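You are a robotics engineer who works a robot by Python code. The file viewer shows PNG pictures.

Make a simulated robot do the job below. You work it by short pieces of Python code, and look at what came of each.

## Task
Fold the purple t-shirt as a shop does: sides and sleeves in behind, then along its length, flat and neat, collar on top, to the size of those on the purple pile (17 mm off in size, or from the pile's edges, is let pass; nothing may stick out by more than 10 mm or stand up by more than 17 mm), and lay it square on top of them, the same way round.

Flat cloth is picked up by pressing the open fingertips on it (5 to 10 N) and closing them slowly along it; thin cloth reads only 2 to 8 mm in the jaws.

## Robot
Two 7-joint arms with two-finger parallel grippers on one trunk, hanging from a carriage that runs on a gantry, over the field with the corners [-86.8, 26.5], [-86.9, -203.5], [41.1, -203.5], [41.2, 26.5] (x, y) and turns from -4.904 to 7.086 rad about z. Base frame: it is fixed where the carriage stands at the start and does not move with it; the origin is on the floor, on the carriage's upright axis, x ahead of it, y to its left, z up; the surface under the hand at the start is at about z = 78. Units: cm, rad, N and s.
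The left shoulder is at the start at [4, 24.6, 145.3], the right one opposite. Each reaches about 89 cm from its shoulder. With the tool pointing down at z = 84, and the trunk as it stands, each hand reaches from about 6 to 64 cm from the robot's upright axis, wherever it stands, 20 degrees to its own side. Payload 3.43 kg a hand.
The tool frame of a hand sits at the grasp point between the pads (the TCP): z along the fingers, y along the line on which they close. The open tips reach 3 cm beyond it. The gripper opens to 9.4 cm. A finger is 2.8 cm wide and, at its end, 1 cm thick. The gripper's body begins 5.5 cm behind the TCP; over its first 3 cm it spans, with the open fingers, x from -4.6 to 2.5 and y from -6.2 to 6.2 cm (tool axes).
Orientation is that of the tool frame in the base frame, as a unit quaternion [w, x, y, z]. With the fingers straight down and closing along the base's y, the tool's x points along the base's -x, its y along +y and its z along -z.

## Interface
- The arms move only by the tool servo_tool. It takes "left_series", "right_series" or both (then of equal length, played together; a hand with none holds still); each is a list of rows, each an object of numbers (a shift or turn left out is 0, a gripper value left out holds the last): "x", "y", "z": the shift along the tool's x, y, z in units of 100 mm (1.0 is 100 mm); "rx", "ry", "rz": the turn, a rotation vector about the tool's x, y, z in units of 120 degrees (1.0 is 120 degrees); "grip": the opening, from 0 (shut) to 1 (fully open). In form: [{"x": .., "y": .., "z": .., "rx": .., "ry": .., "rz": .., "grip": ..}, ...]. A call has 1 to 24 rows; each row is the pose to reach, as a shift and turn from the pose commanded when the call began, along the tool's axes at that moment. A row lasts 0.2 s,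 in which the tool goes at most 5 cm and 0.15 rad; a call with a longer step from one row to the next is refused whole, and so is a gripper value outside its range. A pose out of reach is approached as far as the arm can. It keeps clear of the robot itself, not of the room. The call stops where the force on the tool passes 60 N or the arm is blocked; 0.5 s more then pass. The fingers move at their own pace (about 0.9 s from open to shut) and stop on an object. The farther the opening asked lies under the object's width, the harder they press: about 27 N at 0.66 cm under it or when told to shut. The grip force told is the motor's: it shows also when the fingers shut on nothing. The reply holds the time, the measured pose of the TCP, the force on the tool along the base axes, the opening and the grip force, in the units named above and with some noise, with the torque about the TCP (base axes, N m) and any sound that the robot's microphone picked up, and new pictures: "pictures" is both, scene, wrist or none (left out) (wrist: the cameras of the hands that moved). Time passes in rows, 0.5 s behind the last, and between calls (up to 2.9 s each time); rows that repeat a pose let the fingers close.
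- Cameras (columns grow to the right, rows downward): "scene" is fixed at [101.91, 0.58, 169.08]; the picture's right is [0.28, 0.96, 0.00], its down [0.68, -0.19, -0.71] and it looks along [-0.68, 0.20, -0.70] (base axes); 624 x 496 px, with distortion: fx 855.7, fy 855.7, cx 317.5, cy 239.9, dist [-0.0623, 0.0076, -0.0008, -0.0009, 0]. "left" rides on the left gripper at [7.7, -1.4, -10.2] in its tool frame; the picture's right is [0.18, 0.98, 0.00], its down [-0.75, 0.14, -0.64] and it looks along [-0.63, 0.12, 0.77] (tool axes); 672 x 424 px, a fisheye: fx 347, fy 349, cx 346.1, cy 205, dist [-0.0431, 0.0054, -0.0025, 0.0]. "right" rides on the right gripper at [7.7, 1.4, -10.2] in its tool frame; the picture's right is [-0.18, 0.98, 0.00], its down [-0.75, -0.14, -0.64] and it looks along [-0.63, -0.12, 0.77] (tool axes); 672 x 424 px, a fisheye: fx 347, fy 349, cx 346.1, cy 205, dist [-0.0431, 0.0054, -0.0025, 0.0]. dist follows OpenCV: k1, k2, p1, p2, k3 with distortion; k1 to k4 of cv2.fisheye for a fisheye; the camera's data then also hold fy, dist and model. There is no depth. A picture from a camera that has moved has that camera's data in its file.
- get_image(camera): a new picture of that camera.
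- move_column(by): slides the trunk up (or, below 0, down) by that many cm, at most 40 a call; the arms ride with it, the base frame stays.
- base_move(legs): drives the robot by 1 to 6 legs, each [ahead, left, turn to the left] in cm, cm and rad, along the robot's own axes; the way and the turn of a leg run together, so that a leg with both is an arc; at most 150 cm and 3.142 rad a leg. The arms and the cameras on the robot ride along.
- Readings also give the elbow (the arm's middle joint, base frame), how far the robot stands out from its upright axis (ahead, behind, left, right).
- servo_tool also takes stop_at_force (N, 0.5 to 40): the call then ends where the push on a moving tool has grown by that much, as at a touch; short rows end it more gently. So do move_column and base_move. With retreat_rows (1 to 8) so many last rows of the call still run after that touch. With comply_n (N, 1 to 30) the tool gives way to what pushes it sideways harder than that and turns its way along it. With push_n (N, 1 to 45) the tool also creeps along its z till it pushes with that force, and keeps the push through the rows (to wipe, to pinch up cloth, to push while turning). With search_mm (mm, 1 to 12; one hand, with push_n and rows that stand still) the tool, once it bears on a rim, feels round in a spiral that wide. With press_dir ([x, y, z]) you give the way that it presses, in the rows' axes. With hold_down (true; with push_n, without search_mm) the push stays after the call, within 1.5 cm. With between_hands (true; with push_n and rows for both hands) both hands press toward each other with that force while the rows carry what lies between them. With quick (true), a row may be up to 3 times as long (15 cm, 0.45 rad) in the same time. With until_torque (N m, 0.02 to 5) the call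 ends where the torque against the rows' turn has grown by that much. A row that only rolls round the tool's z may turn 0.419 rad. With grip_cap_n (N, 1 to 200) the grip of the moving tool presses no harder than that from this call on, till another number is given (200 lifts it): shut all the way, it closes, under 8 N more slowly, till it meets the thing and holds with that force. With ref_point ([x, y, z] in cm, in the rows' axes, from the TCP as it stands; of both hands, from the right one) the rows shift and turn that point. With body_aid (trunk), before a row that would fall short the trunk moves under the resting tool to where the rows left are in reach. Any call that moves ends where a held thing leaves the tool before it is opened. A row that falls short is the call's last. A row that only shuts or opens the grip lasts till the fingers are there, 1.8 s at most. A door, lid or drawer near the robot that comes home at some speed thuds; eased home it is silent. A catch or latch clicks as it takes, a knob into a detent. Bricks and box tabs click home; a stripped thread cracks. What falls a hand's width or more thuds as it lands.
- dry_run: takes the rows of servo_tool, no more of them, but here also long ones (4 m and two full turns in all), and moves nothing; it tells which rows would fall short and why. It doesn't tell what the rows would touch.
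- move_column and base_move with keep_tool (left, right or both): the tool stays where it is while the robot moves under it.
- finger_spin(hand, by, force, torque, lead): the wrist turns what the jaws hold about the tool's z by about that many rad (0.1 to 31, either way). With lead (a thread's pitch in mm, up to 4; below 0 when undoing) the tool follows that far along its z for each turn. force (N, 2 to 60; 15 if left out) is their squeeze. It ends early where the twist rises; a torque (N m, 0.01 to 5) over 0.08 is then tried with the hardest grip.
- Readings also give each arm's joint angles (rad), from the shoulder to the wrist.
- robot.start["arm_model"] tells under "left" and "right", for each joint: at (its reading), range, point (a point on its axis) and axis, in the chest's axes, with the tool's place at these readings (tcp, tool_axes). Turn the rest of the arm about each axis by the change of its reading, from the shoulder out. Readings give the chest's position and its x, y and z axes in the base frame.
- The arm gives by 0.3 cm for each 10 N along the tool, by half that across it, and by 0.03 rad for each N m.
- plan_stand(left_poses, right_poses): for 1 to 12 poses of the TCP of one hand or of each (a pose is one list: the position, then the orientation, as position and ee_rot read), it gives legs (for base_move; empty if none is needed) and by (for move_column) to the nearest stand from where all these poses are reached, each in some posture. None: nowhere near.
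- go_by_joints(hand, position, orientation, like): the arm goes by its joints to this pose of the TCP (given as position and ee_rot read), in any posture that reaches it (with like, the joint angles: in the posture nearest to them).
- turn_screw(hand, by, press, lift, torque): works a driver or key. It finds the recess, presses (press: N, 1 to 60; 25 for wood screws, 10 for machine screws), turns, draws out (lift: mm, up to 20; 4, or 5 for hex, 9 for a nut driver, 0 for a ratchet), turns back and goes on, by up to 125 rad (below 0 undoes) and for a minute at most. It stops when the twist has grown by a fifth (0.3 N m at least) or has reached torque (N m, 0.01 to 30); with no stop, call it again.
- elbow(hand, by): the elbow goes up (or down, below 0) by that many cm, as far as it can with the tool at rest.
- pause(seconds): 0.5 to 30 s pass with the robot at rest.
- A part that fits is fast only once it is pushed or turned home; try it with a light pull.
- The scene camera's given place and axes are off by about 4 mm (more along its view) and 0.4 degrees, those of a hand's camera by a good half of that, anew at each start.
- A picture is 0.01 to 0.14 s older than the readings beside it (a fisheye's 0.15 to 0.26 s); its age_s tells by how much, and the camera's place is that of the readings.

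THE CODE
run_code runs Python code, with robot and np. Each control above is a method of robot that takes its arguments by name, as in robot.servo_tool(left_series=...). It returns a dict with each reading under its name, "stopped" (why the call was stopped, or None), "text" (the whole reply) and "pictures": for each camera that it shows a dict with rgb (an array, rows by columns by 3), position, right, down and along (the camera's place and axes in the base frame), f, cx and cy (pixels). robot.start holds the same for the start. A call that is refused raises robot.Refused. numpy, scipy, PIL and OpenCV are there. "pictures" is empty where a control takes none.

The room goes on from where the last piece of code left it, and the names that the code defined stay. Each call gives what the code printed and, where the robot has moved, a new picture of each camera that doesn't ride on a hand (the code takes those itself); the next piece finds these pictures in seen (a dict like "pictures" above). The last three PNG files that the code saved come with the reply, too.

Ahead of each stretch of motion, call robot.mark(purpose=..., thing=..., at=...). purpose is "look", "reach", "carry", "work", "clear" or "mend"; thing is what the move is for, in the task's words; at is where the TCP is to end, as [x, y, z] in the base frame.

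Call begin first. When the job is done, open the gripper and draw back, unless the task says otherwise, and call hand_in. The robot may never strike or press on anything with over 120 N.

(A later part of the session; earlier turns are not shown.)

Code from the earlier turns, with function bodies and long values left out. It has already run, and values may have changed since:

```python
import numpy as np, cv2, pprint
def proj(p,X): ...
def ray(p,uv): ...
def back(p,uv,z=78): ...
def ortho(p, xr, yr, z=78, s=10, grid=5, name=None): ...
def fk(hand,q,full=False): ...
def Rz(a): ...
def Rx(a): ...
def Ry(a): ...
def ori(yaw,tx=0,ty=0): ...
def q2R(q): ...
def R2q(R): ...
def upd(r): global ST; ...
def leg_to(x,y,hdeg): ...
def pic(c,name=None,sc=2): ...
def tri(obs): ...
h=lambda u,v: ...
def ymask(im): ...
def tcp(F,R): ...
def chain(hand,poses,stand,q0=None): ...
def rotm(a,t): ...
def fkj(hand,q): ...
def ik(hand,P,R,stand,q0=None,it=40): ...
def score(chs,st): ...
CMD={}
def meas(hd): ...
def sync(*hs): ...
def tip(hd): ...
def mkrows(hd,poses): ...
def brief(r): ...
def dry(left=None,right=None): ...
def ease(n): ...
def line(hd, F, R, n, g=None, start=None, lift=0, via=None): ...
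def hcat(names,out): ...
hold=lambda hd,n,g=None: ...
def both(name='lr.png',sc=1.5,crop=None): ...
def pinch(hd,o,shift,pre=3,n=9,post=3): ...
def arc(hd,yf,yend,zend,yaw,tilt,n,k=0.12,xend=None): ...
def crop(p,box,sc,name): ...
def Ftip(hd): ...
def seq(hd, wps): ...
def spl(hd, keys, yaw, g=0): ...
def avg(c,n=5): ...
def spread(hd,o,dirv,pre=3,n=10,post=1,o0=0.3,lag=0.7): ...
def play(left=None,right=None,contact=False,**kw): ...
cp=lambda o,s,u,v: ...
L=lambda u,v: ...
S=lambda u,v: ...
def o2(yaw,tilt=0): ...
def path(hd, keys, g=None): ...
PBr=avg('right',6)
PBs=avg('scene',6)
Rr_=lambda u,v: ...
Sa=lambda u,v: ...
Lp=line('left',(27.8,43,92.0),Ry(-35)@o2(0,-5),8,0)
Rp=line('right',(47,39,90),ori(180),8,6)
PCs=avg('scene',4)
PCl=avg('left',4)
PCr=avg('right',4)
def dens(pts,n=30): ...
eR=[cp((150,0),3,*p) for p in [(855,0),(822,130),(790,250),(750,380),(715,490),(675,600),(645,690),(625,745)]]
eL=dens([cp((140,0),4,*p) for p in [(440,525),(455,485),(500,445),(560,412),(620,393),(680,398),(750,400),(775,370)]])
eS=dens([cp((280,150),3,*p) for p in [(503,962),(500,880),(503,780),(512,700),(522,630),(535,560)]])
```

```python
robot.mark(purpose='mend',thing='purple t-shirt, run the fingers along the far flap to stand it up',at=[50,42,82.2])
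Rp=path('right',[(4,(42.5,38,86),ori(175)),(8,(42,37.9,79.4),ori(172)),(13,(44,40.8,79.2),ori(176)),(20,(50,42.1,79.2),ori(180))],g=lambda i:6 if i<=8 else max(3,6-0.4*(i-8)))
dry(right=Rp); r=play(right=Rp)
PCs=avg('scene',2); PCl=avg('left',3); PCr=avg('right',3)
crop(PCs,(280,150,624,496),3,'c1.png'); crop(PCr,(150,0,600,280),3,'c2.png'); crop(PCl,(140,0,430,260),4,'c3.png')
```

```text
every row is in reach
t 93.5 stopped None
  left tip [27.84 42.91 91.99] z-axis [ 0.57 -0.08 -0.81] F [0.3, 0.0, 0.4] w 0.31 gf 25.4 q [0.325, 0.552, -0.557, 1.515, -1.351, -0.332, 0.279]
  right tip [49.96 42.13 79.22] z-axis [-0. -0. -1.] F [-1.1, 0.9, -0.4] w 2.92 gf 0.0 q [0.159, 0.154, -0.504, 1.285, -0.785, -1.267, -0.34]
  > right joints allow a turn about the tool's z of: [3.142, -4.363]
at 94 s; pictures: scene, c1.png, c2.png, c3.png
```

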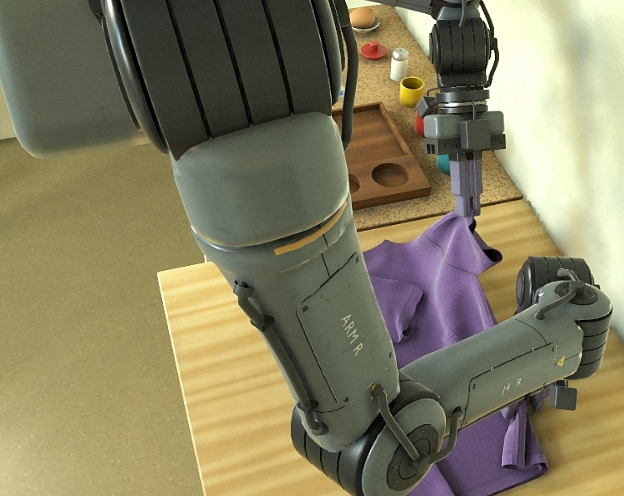

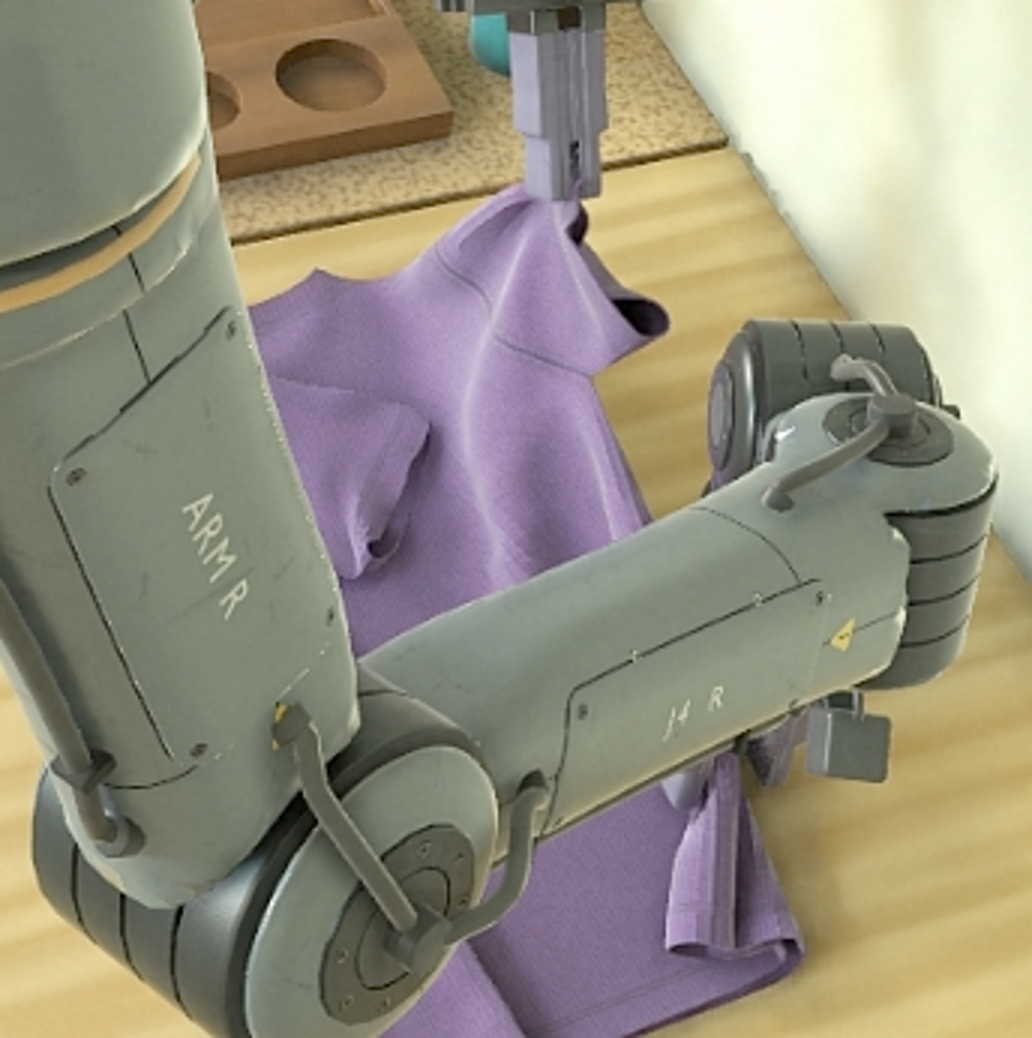

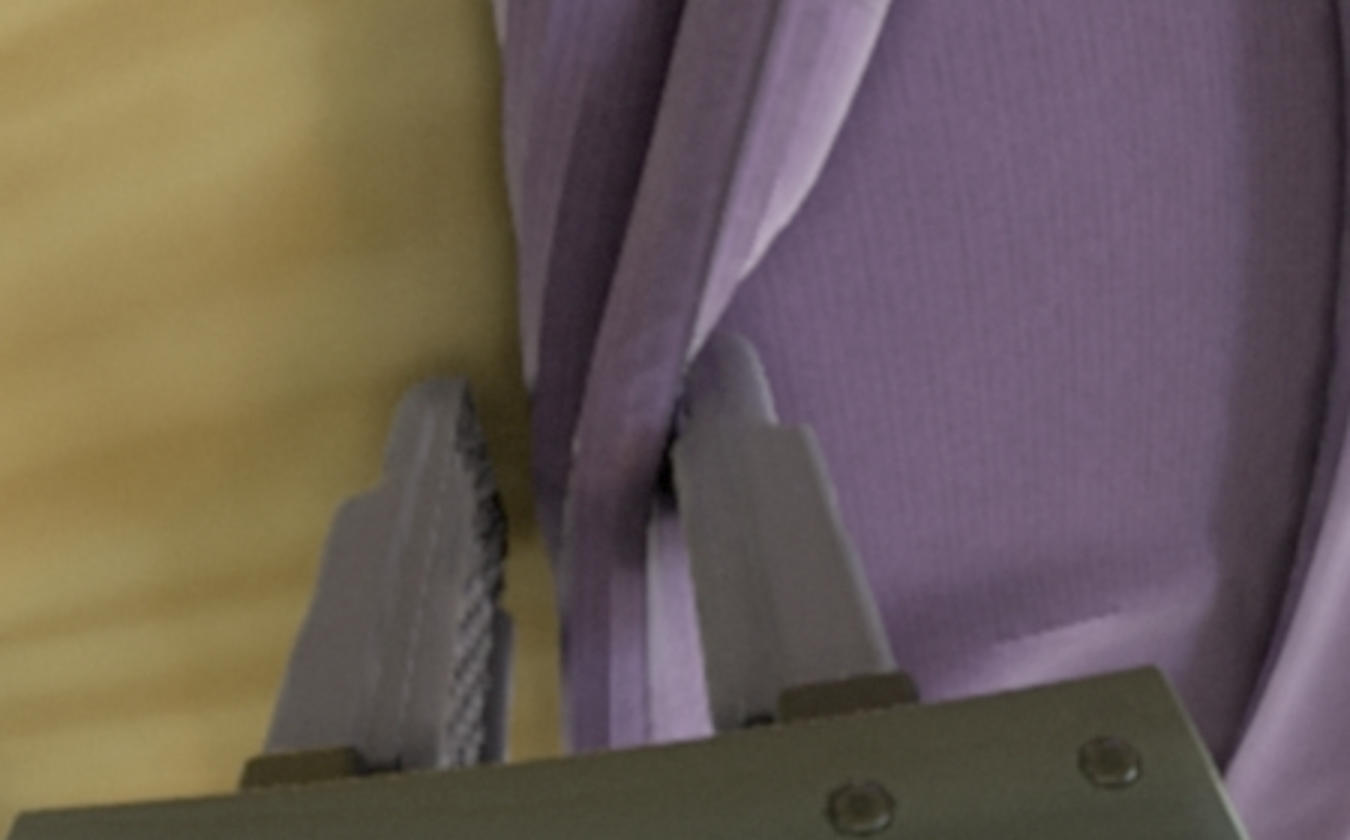

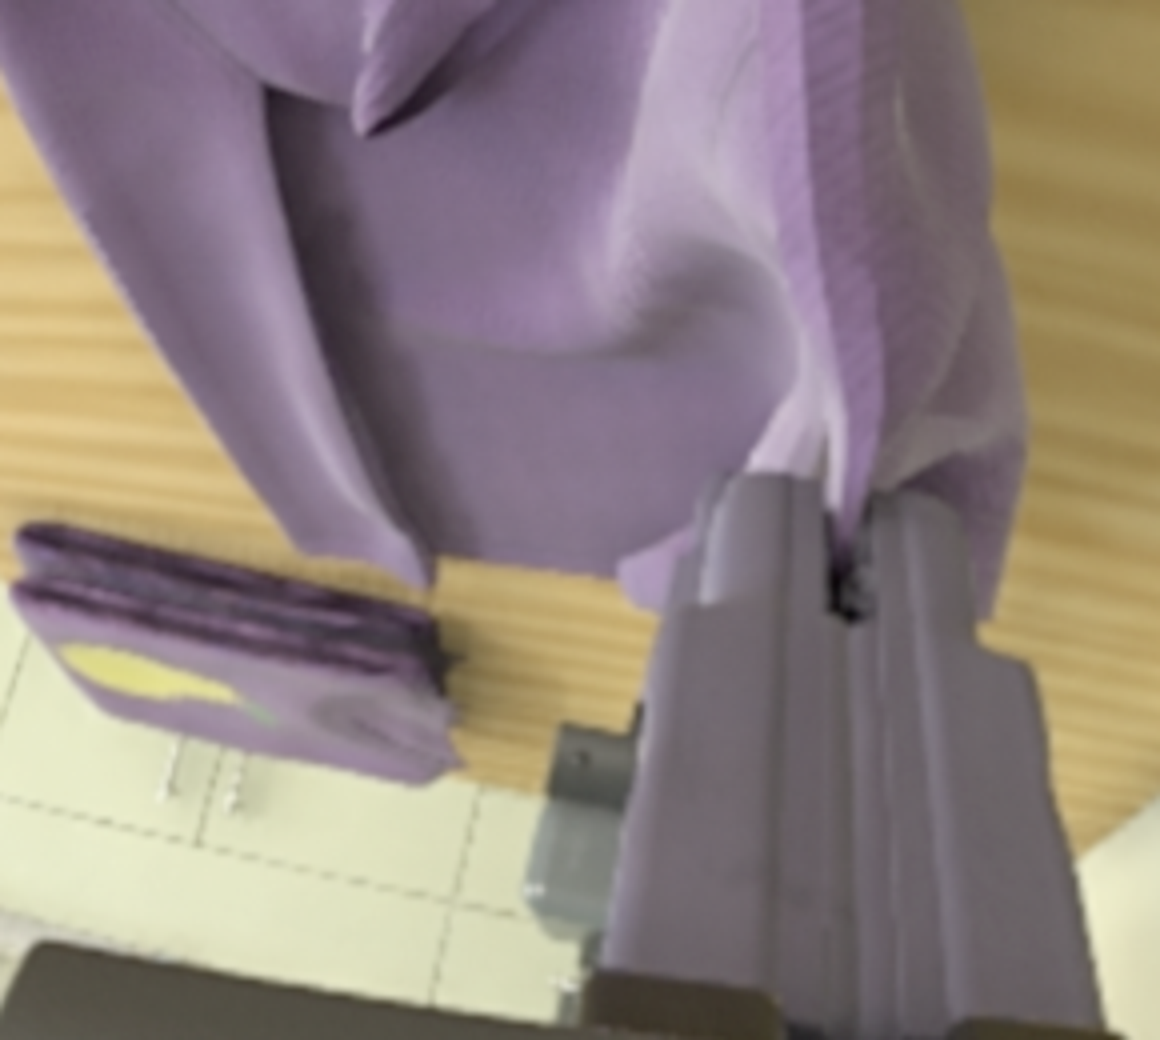

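```python
r=play(right=line('right',(56.3,42.8,79.3),ori(180),8,3))
PCs=avg('scene',3); PCr=avg('right',4)
crop(PCs,(460,380,624,496),7,'c1.png'); crop(PCr,(220,0,480,250),4,'c2.png')
```

```text
t 95.7 stopped None
  left tip [27.84 42.92 91.99] z-axis [ 0.57 -0.08 -0.81] F [0.0, 0.2, 0.4] w 0.31 gf 25.0 q [0.325, 0.552, -0.557, 1.515, -1.351, -0.332, 0.279]
  right tip [56.27 42.78 79.33] z-axis [-0. -0. -1.] F [-0.3, -1.2, -1.2] w 2.92 gf 0.1 q [0.134, 0.222, -0.382, 1.309, -0.887, -1.236, -0.367]
  > right joints allow a turn about the tool's z of: [3.491, -4.189]
at 96 s; pictures: scene, c1.png, c2.png
```

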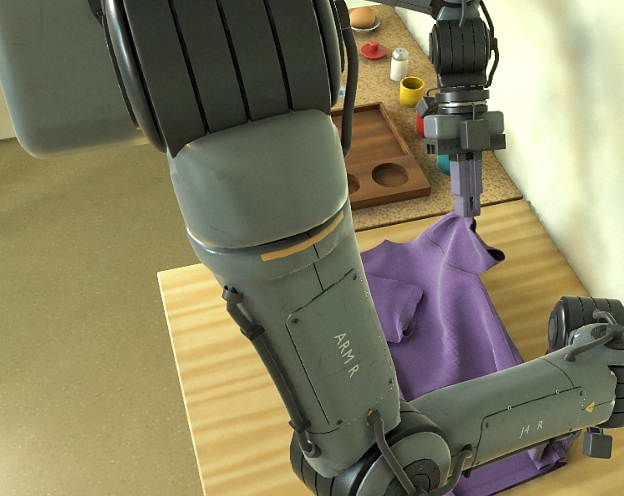

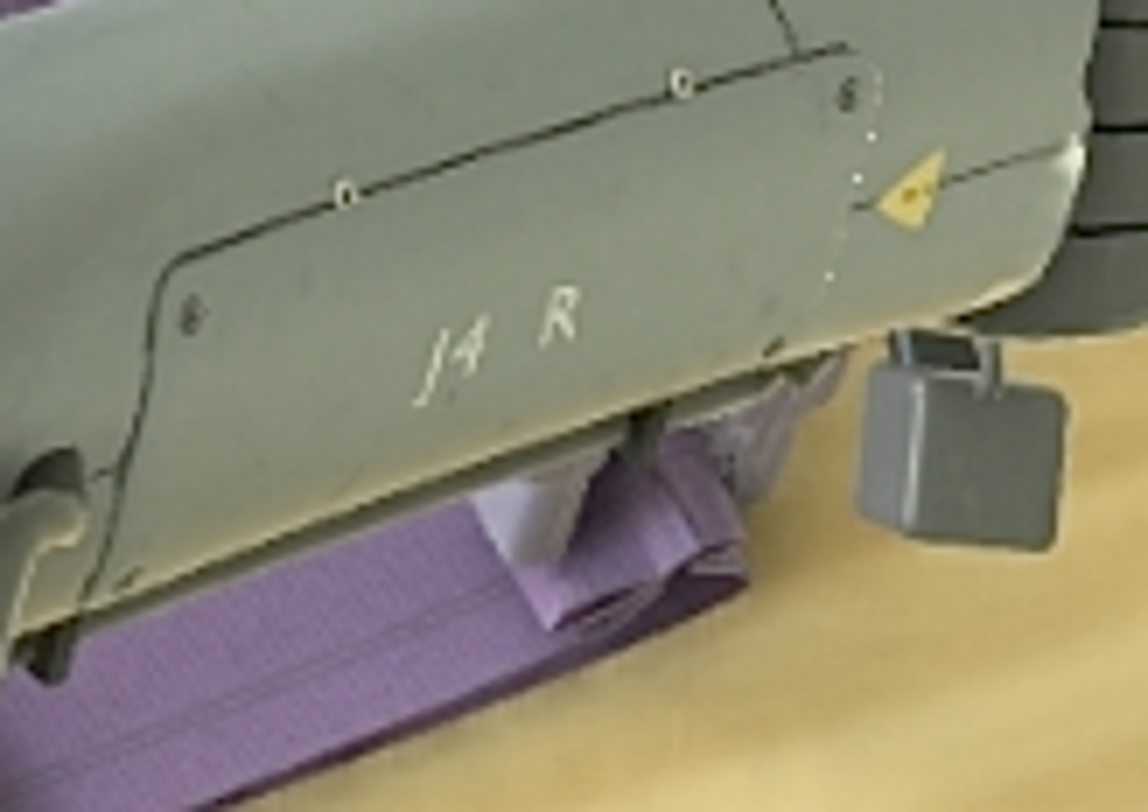

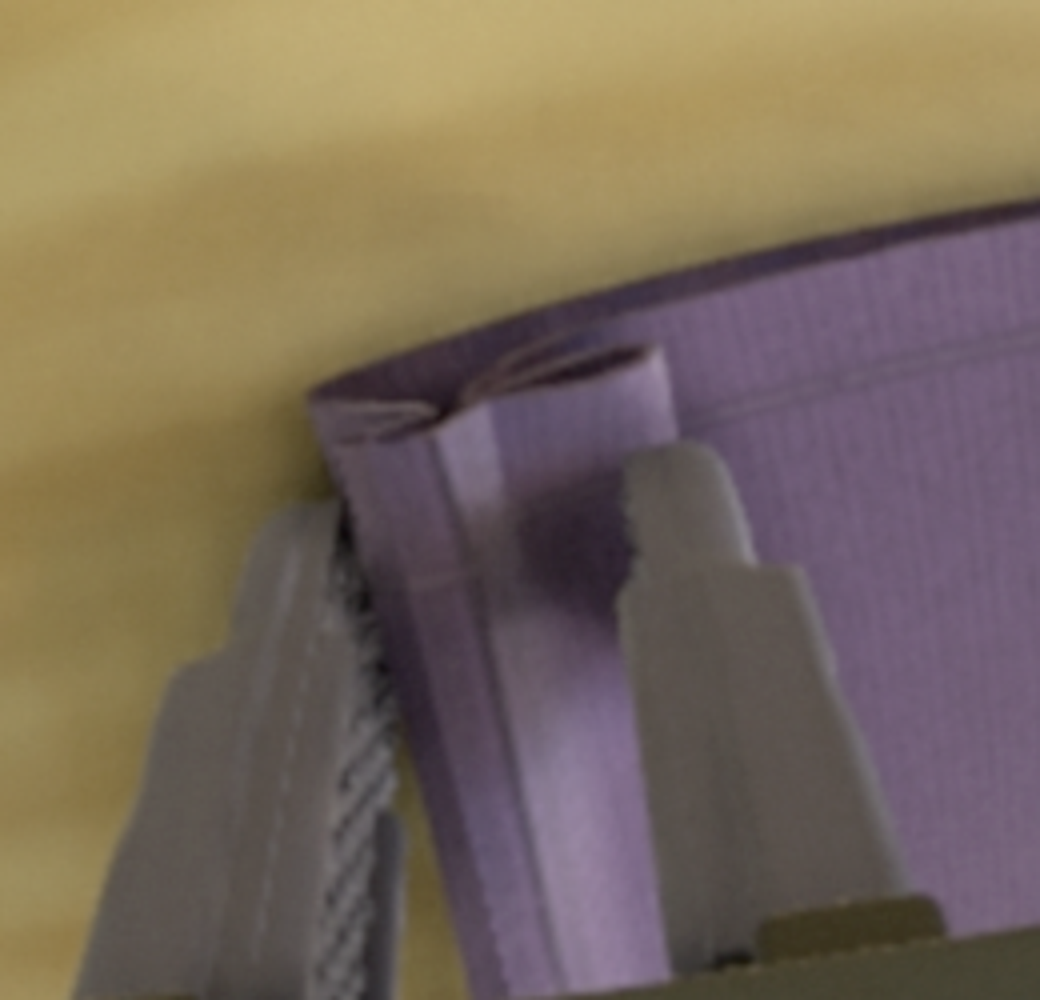

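```python
robot.mark(purpose='mend',thing='purple t-shirt, grip the far hem corner at its seam',at=[56.5,43,82])
P,R=CMD['right']
r=play(right=[(P+np.array([0.2,0.15,-0.35])*min(1,i/2),R,max(0,3-0.45*max(0,i-1))) for i in range(1,12)])
PCr=avg('right',3); crop(PCr,(220,0,480,250),4,'c2.png')
```

```text
t 99.0 stopped None
  left tip [27.85 42.92 92.  ] z-axis [ 0.57 -0.08 -0.81] F [-0.2, 0.4, 0.2] w 0.31 gf 25.1 q [0.325, 0.552, -0.557, 1.515, -1.351, -0.332, 0.279]
  right tip [56.48 43.   78.92] z-axis [-0. -0. -1.] F [-1.0, 0.1, 1.0] w 0.28 gf 16.2 q [0.145, 0.227, -0.393, 1.288, -0.873, -1.218, -0.377]
  > right joints allow a turn about the tool's z of: [3.316, -4.189]
at 99 s; pictures: scene, c2.png
```

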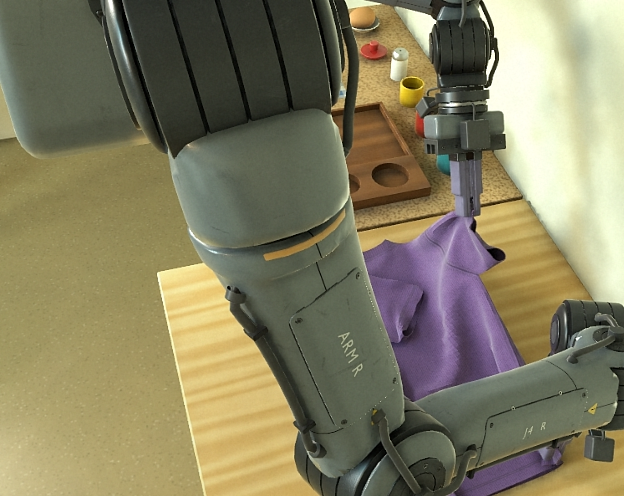

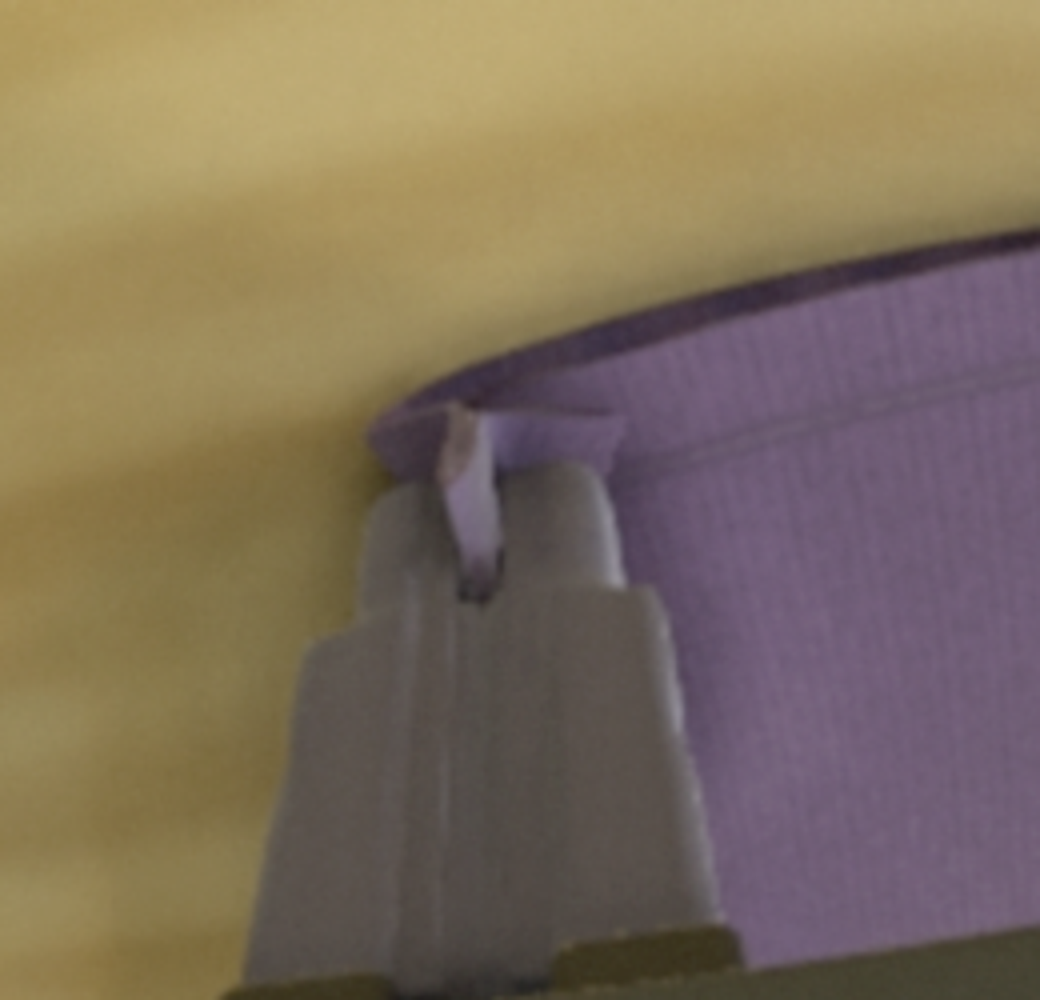

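```python
robot.mark(purpose='mend',thing='purple t-shirt, stretch the far flap smooth',at=[58,45,84.3])
Lp=line('left',(27.4,51.2,87.6),Ry(-28)@o2(0,0),10,0); Rp=line('right',(58.0,45.1,81.4),ori(180,-8),10,0)
dry(Lp,Rp); r=play(Lp,Rp)
PDs=avg('scene',2); PDl=avg('left',3); PDr=avg('right',3)
ortho(PDs,(10,66),(15,60),z=78.5,s=18,name='o_s.png'); crop(PDr,(200,0,672,260),3,'c2.png'); crop(PDl,(0,0,480,280),3,'c3.png')
```

```text
every row is in reach
t 101.5 stopped None
  left tip [27.4  51.15 87.51] z-axis [ 0.47 -0.   -0.88] F [0.3, -1.7, 0.9] w 0.31 gf 25.1 q [0.56, 0.475, -0.794, 1.182, -1.164, -0.347, 0.173]
  right tip [57.94 45.07 81.45] z-axis [ 0.   -0.13 -0.99] F [0.4, -0.1, -1.0] w 0.28 gf 27.2 q [0.257, 0.093, -0.141, 1.127, -1.117, -1.422, -0.377]
  > left joints allow a turn about the tool's z of: [4.014, -3.665]
  > right joints allow a turn about the tool's z of: [4.712, -4.189]
at 102 s; pictures: scene, o_s.png, c2.png, c3.png
```

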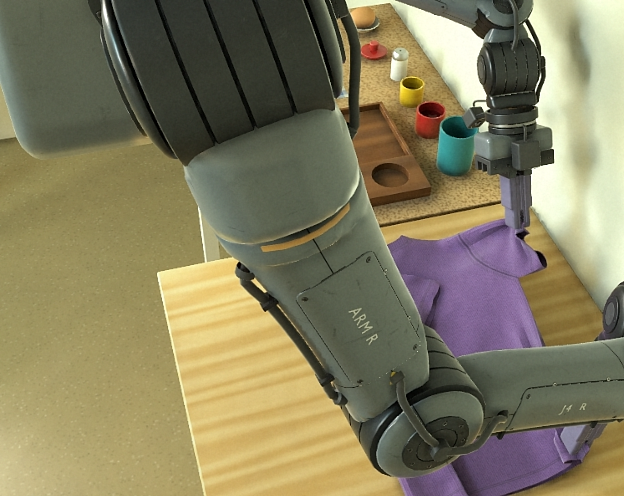

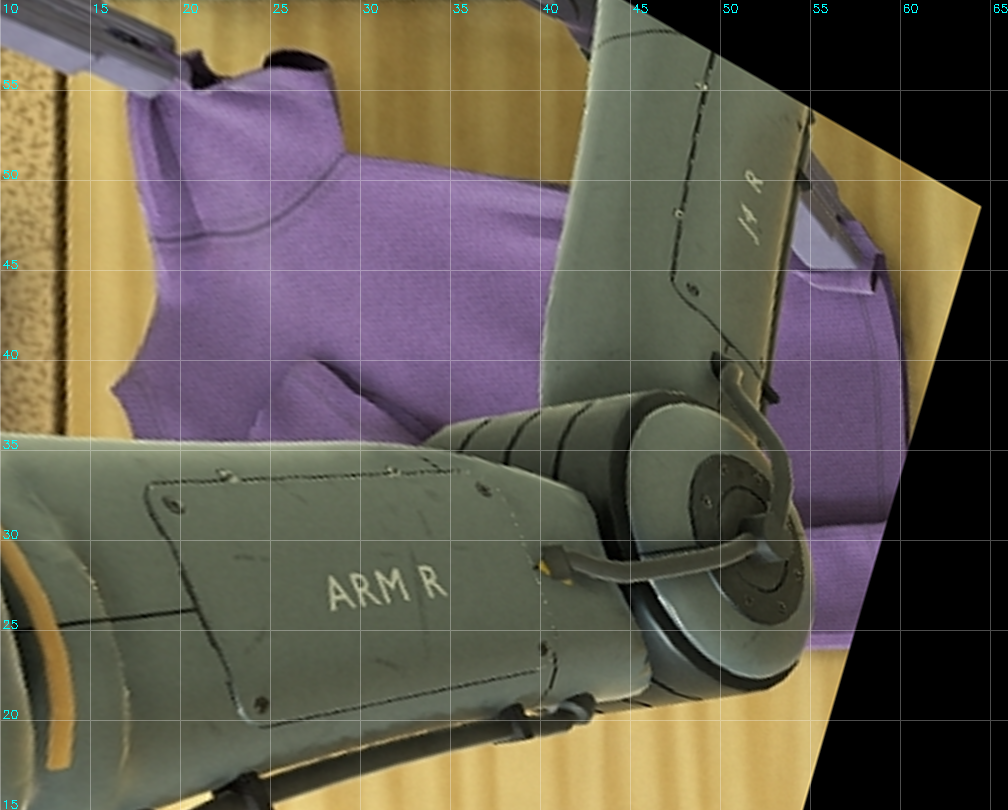

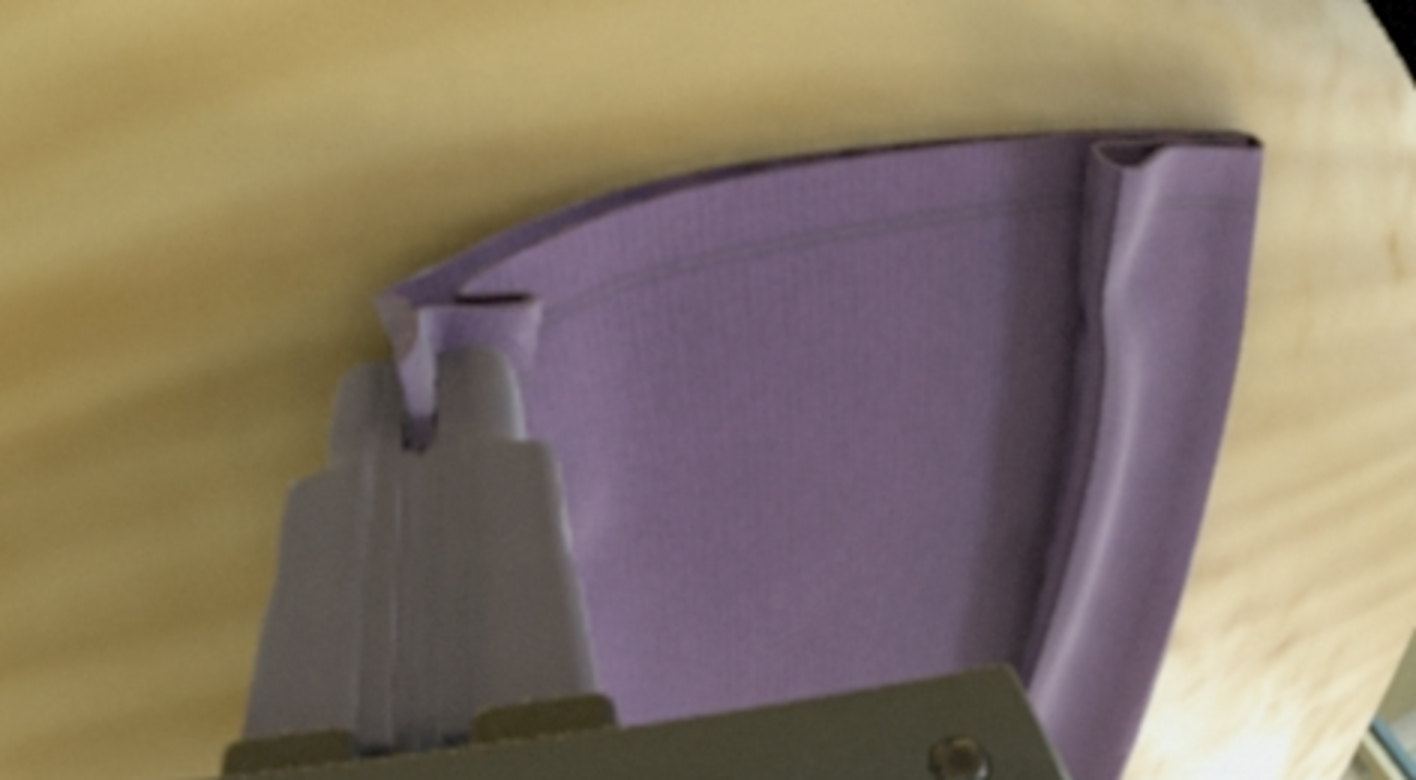

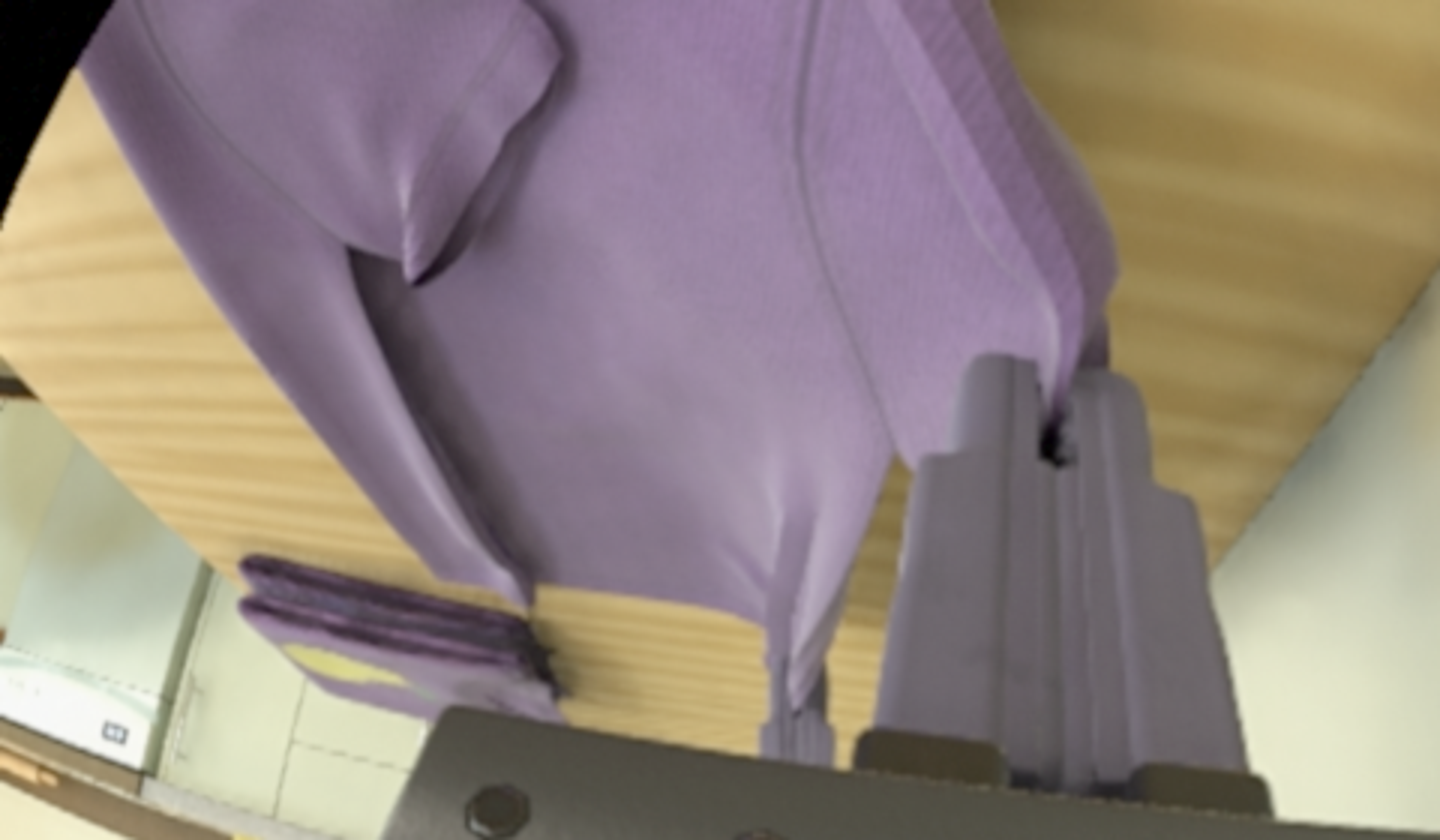

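```python
print(back(PDr,[cp((200,0),3,1262,148),cp((200,0),3,1200,520)],78.7))
robot.mark(purpose='work',thing='purple t-shirt, fold the far side and sleeve in',at=[25.8,29.5,82.8])
Lp=path('left',[(6,(27.4,44,90.2),Ry(-33)@o2(0,0)),(9,(27.4,41,89.7),Ry(-25)@o2(-10,8)),(14,(27.3,35.8,84.9),Ry(-10)@o2(-35,25)),(19,(27.3,31.7,81.2),o2(-53,36)),(22,(27.3,30.5,80.4),o2(-56,38))],g=0)
Rp=path('right',[(6,(58,44.1,81.3),ori(180,8)),(9,(58,42.1,81.3),ori(180,22)),(14,(58,40.8,80.4),ori(180,40)),(19,(58,40.3,80.1),ori(180,50)),(22,(58,40.2,80.0),ori(180,52))],g=0)
dry(Lp,Rp); r=play(Lp,Rp)
PEs=avg('scene',3); PEl=avg('left',2); PEr=avg('right',2)
ortho(PEs,(10,66),(18,50),z=79,s=22,name='o_s.png'); crop(PEr,(250,30,672,300),3,'c2.png'); crop(PEl,(150,0,600,280),3,'c3.png')
```

```text
[[60.37 25.19 78.7 ]
 [49.87 25.08 78.7 ]]
every row is in reach
t 106.5 stopped None
  left tip [27.23 30.61 80.4 ] z-axis [ 0.51  0.34 -0.79] F [0.9, 0.3, -0.5] w 0.31 gf 24.5 q [-0.009, 0.831, -1.141, 1.735, -0.061, -0.318, -1.122]
  right tip [58.02 40.17 80.01] z-axis [-0.    0.79 -0.62] F [0.5, -1.9, -1.7] w 0.26 gf 26.2 q [0.007, 0.576, -1.286, 1.475, 0.824, -0.478, -0.798]
  > left joints allow a turn about the tool's z of: [2.094, -5.061]
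  > right joints allow a turn about the tool's z of: [4.712, -2.967]
at 107 s; pictures: scene, o_s.png, c2.png, c3.png
```

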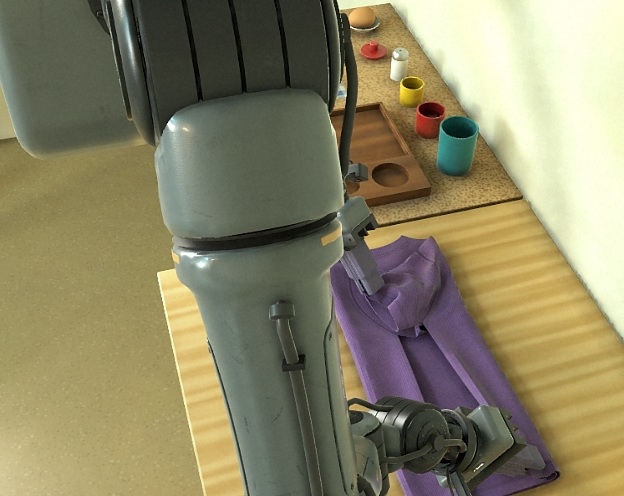

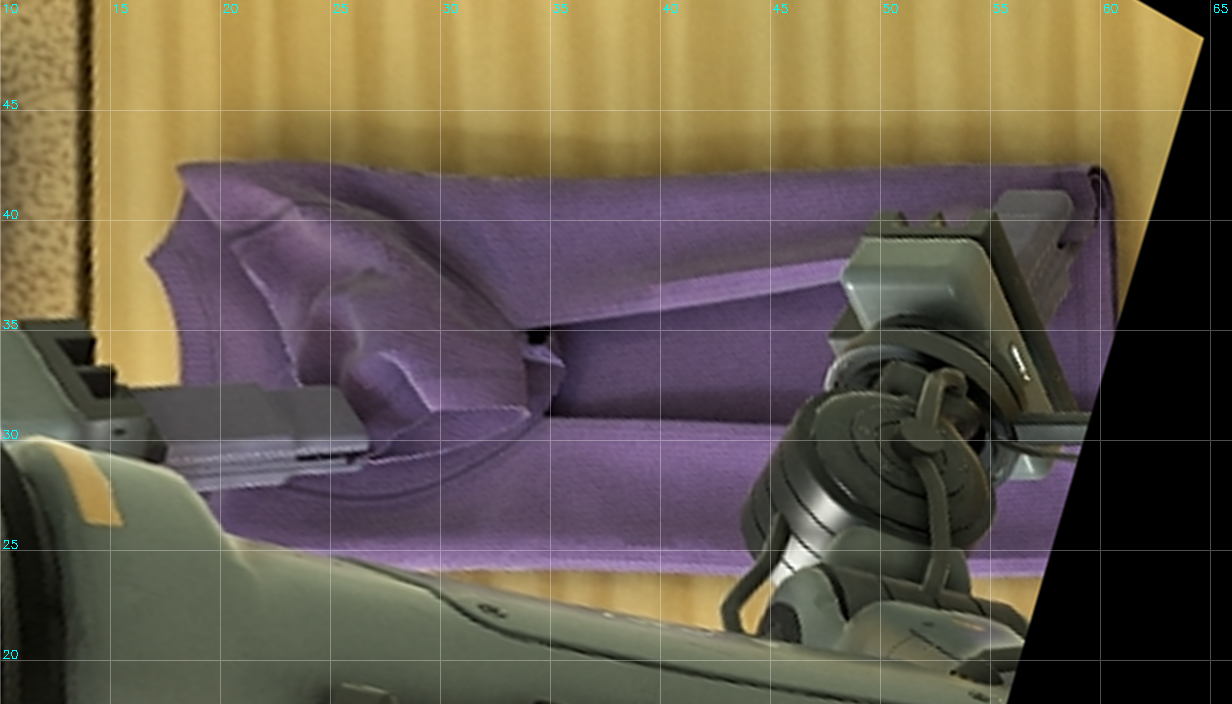

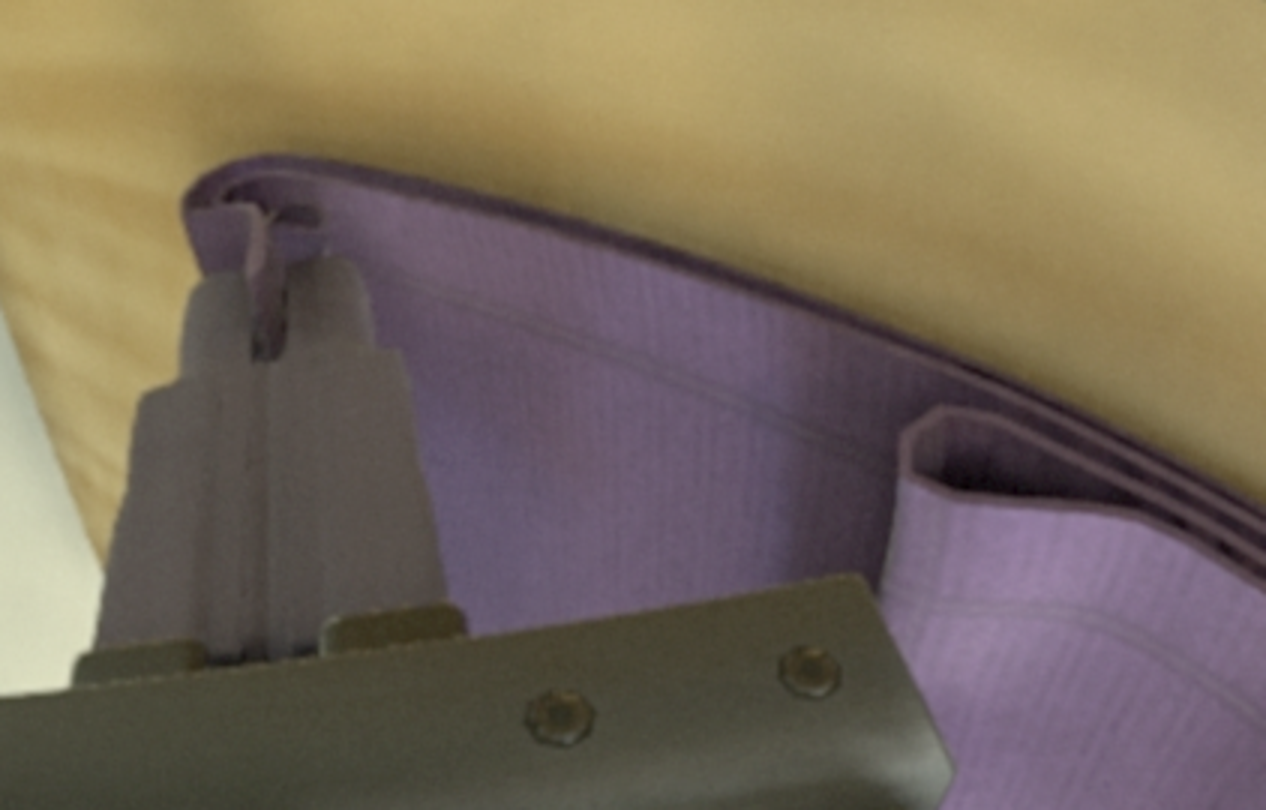

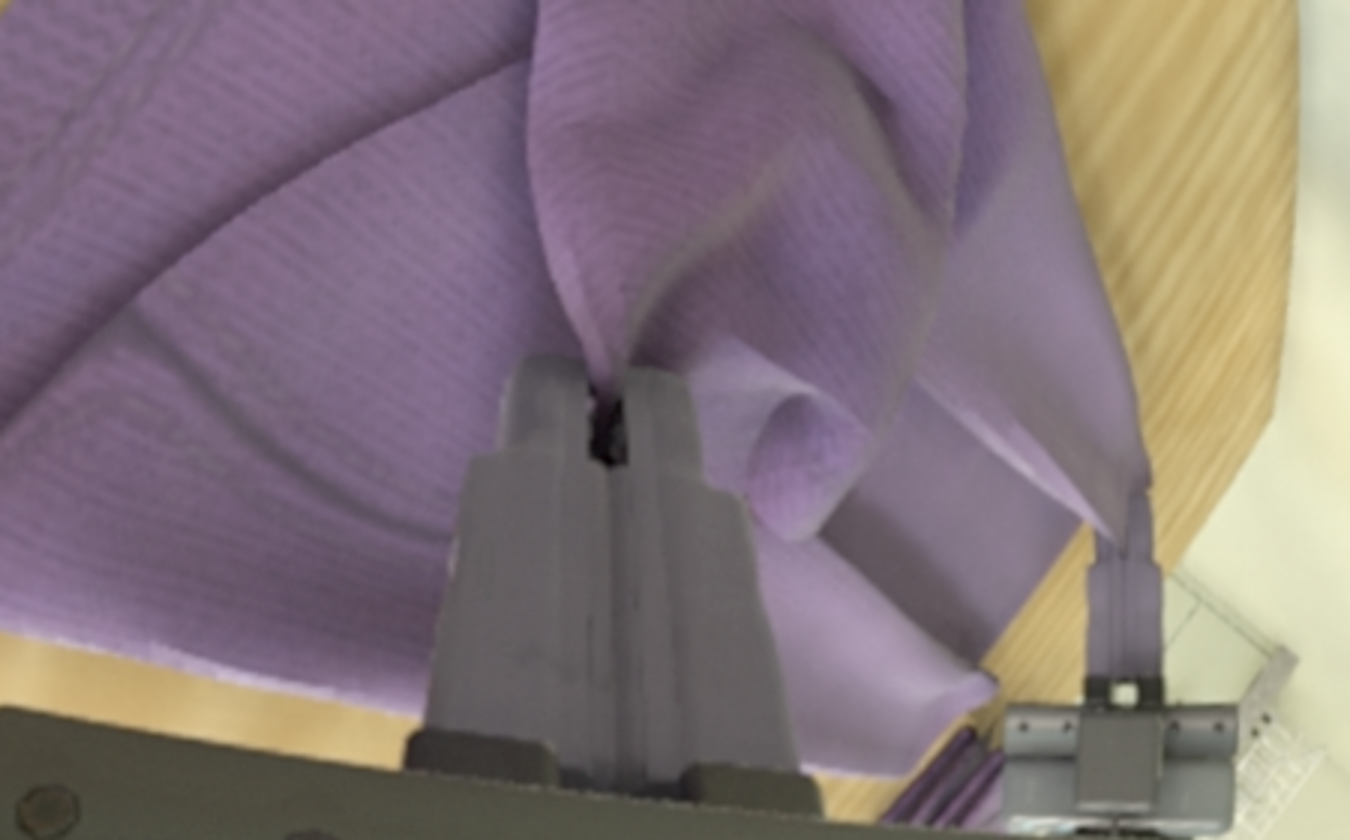

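```python
Lp=line('left',(28.2,29.2,80.3),o2(-56,45),6,0); Rp=line('right',(58.3,39.2,79.9),ori(180,54),6,0)
dry(Lp,Rp); r=play(Lp,Rp)
PEs=avg('scene',3); PEl=avg('left',2); PEr=avg('right',2)
ortho(PEs,(10,66),(18,50),z=79,s=22,name='o_s.png'); crop(PEs,(330,220,480,360),7,'c2.png'); crop(PEl,(150,0,600,280),3,'c3.png')
```

```text
every row is in reach
t 108.2 stopped None
  left tip [28.25 29.13 80.28] z-axis [ 0.59  0.4  -0.71] F [0.4, 0.4, -0.1] w 0.3 gf 25.0 q [-0.07, 0.819, -1.157, 1.691, 0.058, -0.161, -1.187]
  right tip [58.35 39.2  79.89] z-axis [-0.    0.81 -0.59] F [0.1, -1.8, 0.8] w 0.26 gf 27.0 q [-0.012, 0.572, -1.304, 1.452, 0.874, -0.426, -0.813]
  > left joints allow a turn about the tool's z of: [2.094, -5.061]
  > right joints allow a turn about the tool's z of: [4.712, -2.793]
at 108 s; pictures: scene, o_s.png, c2.png, c3.png
```

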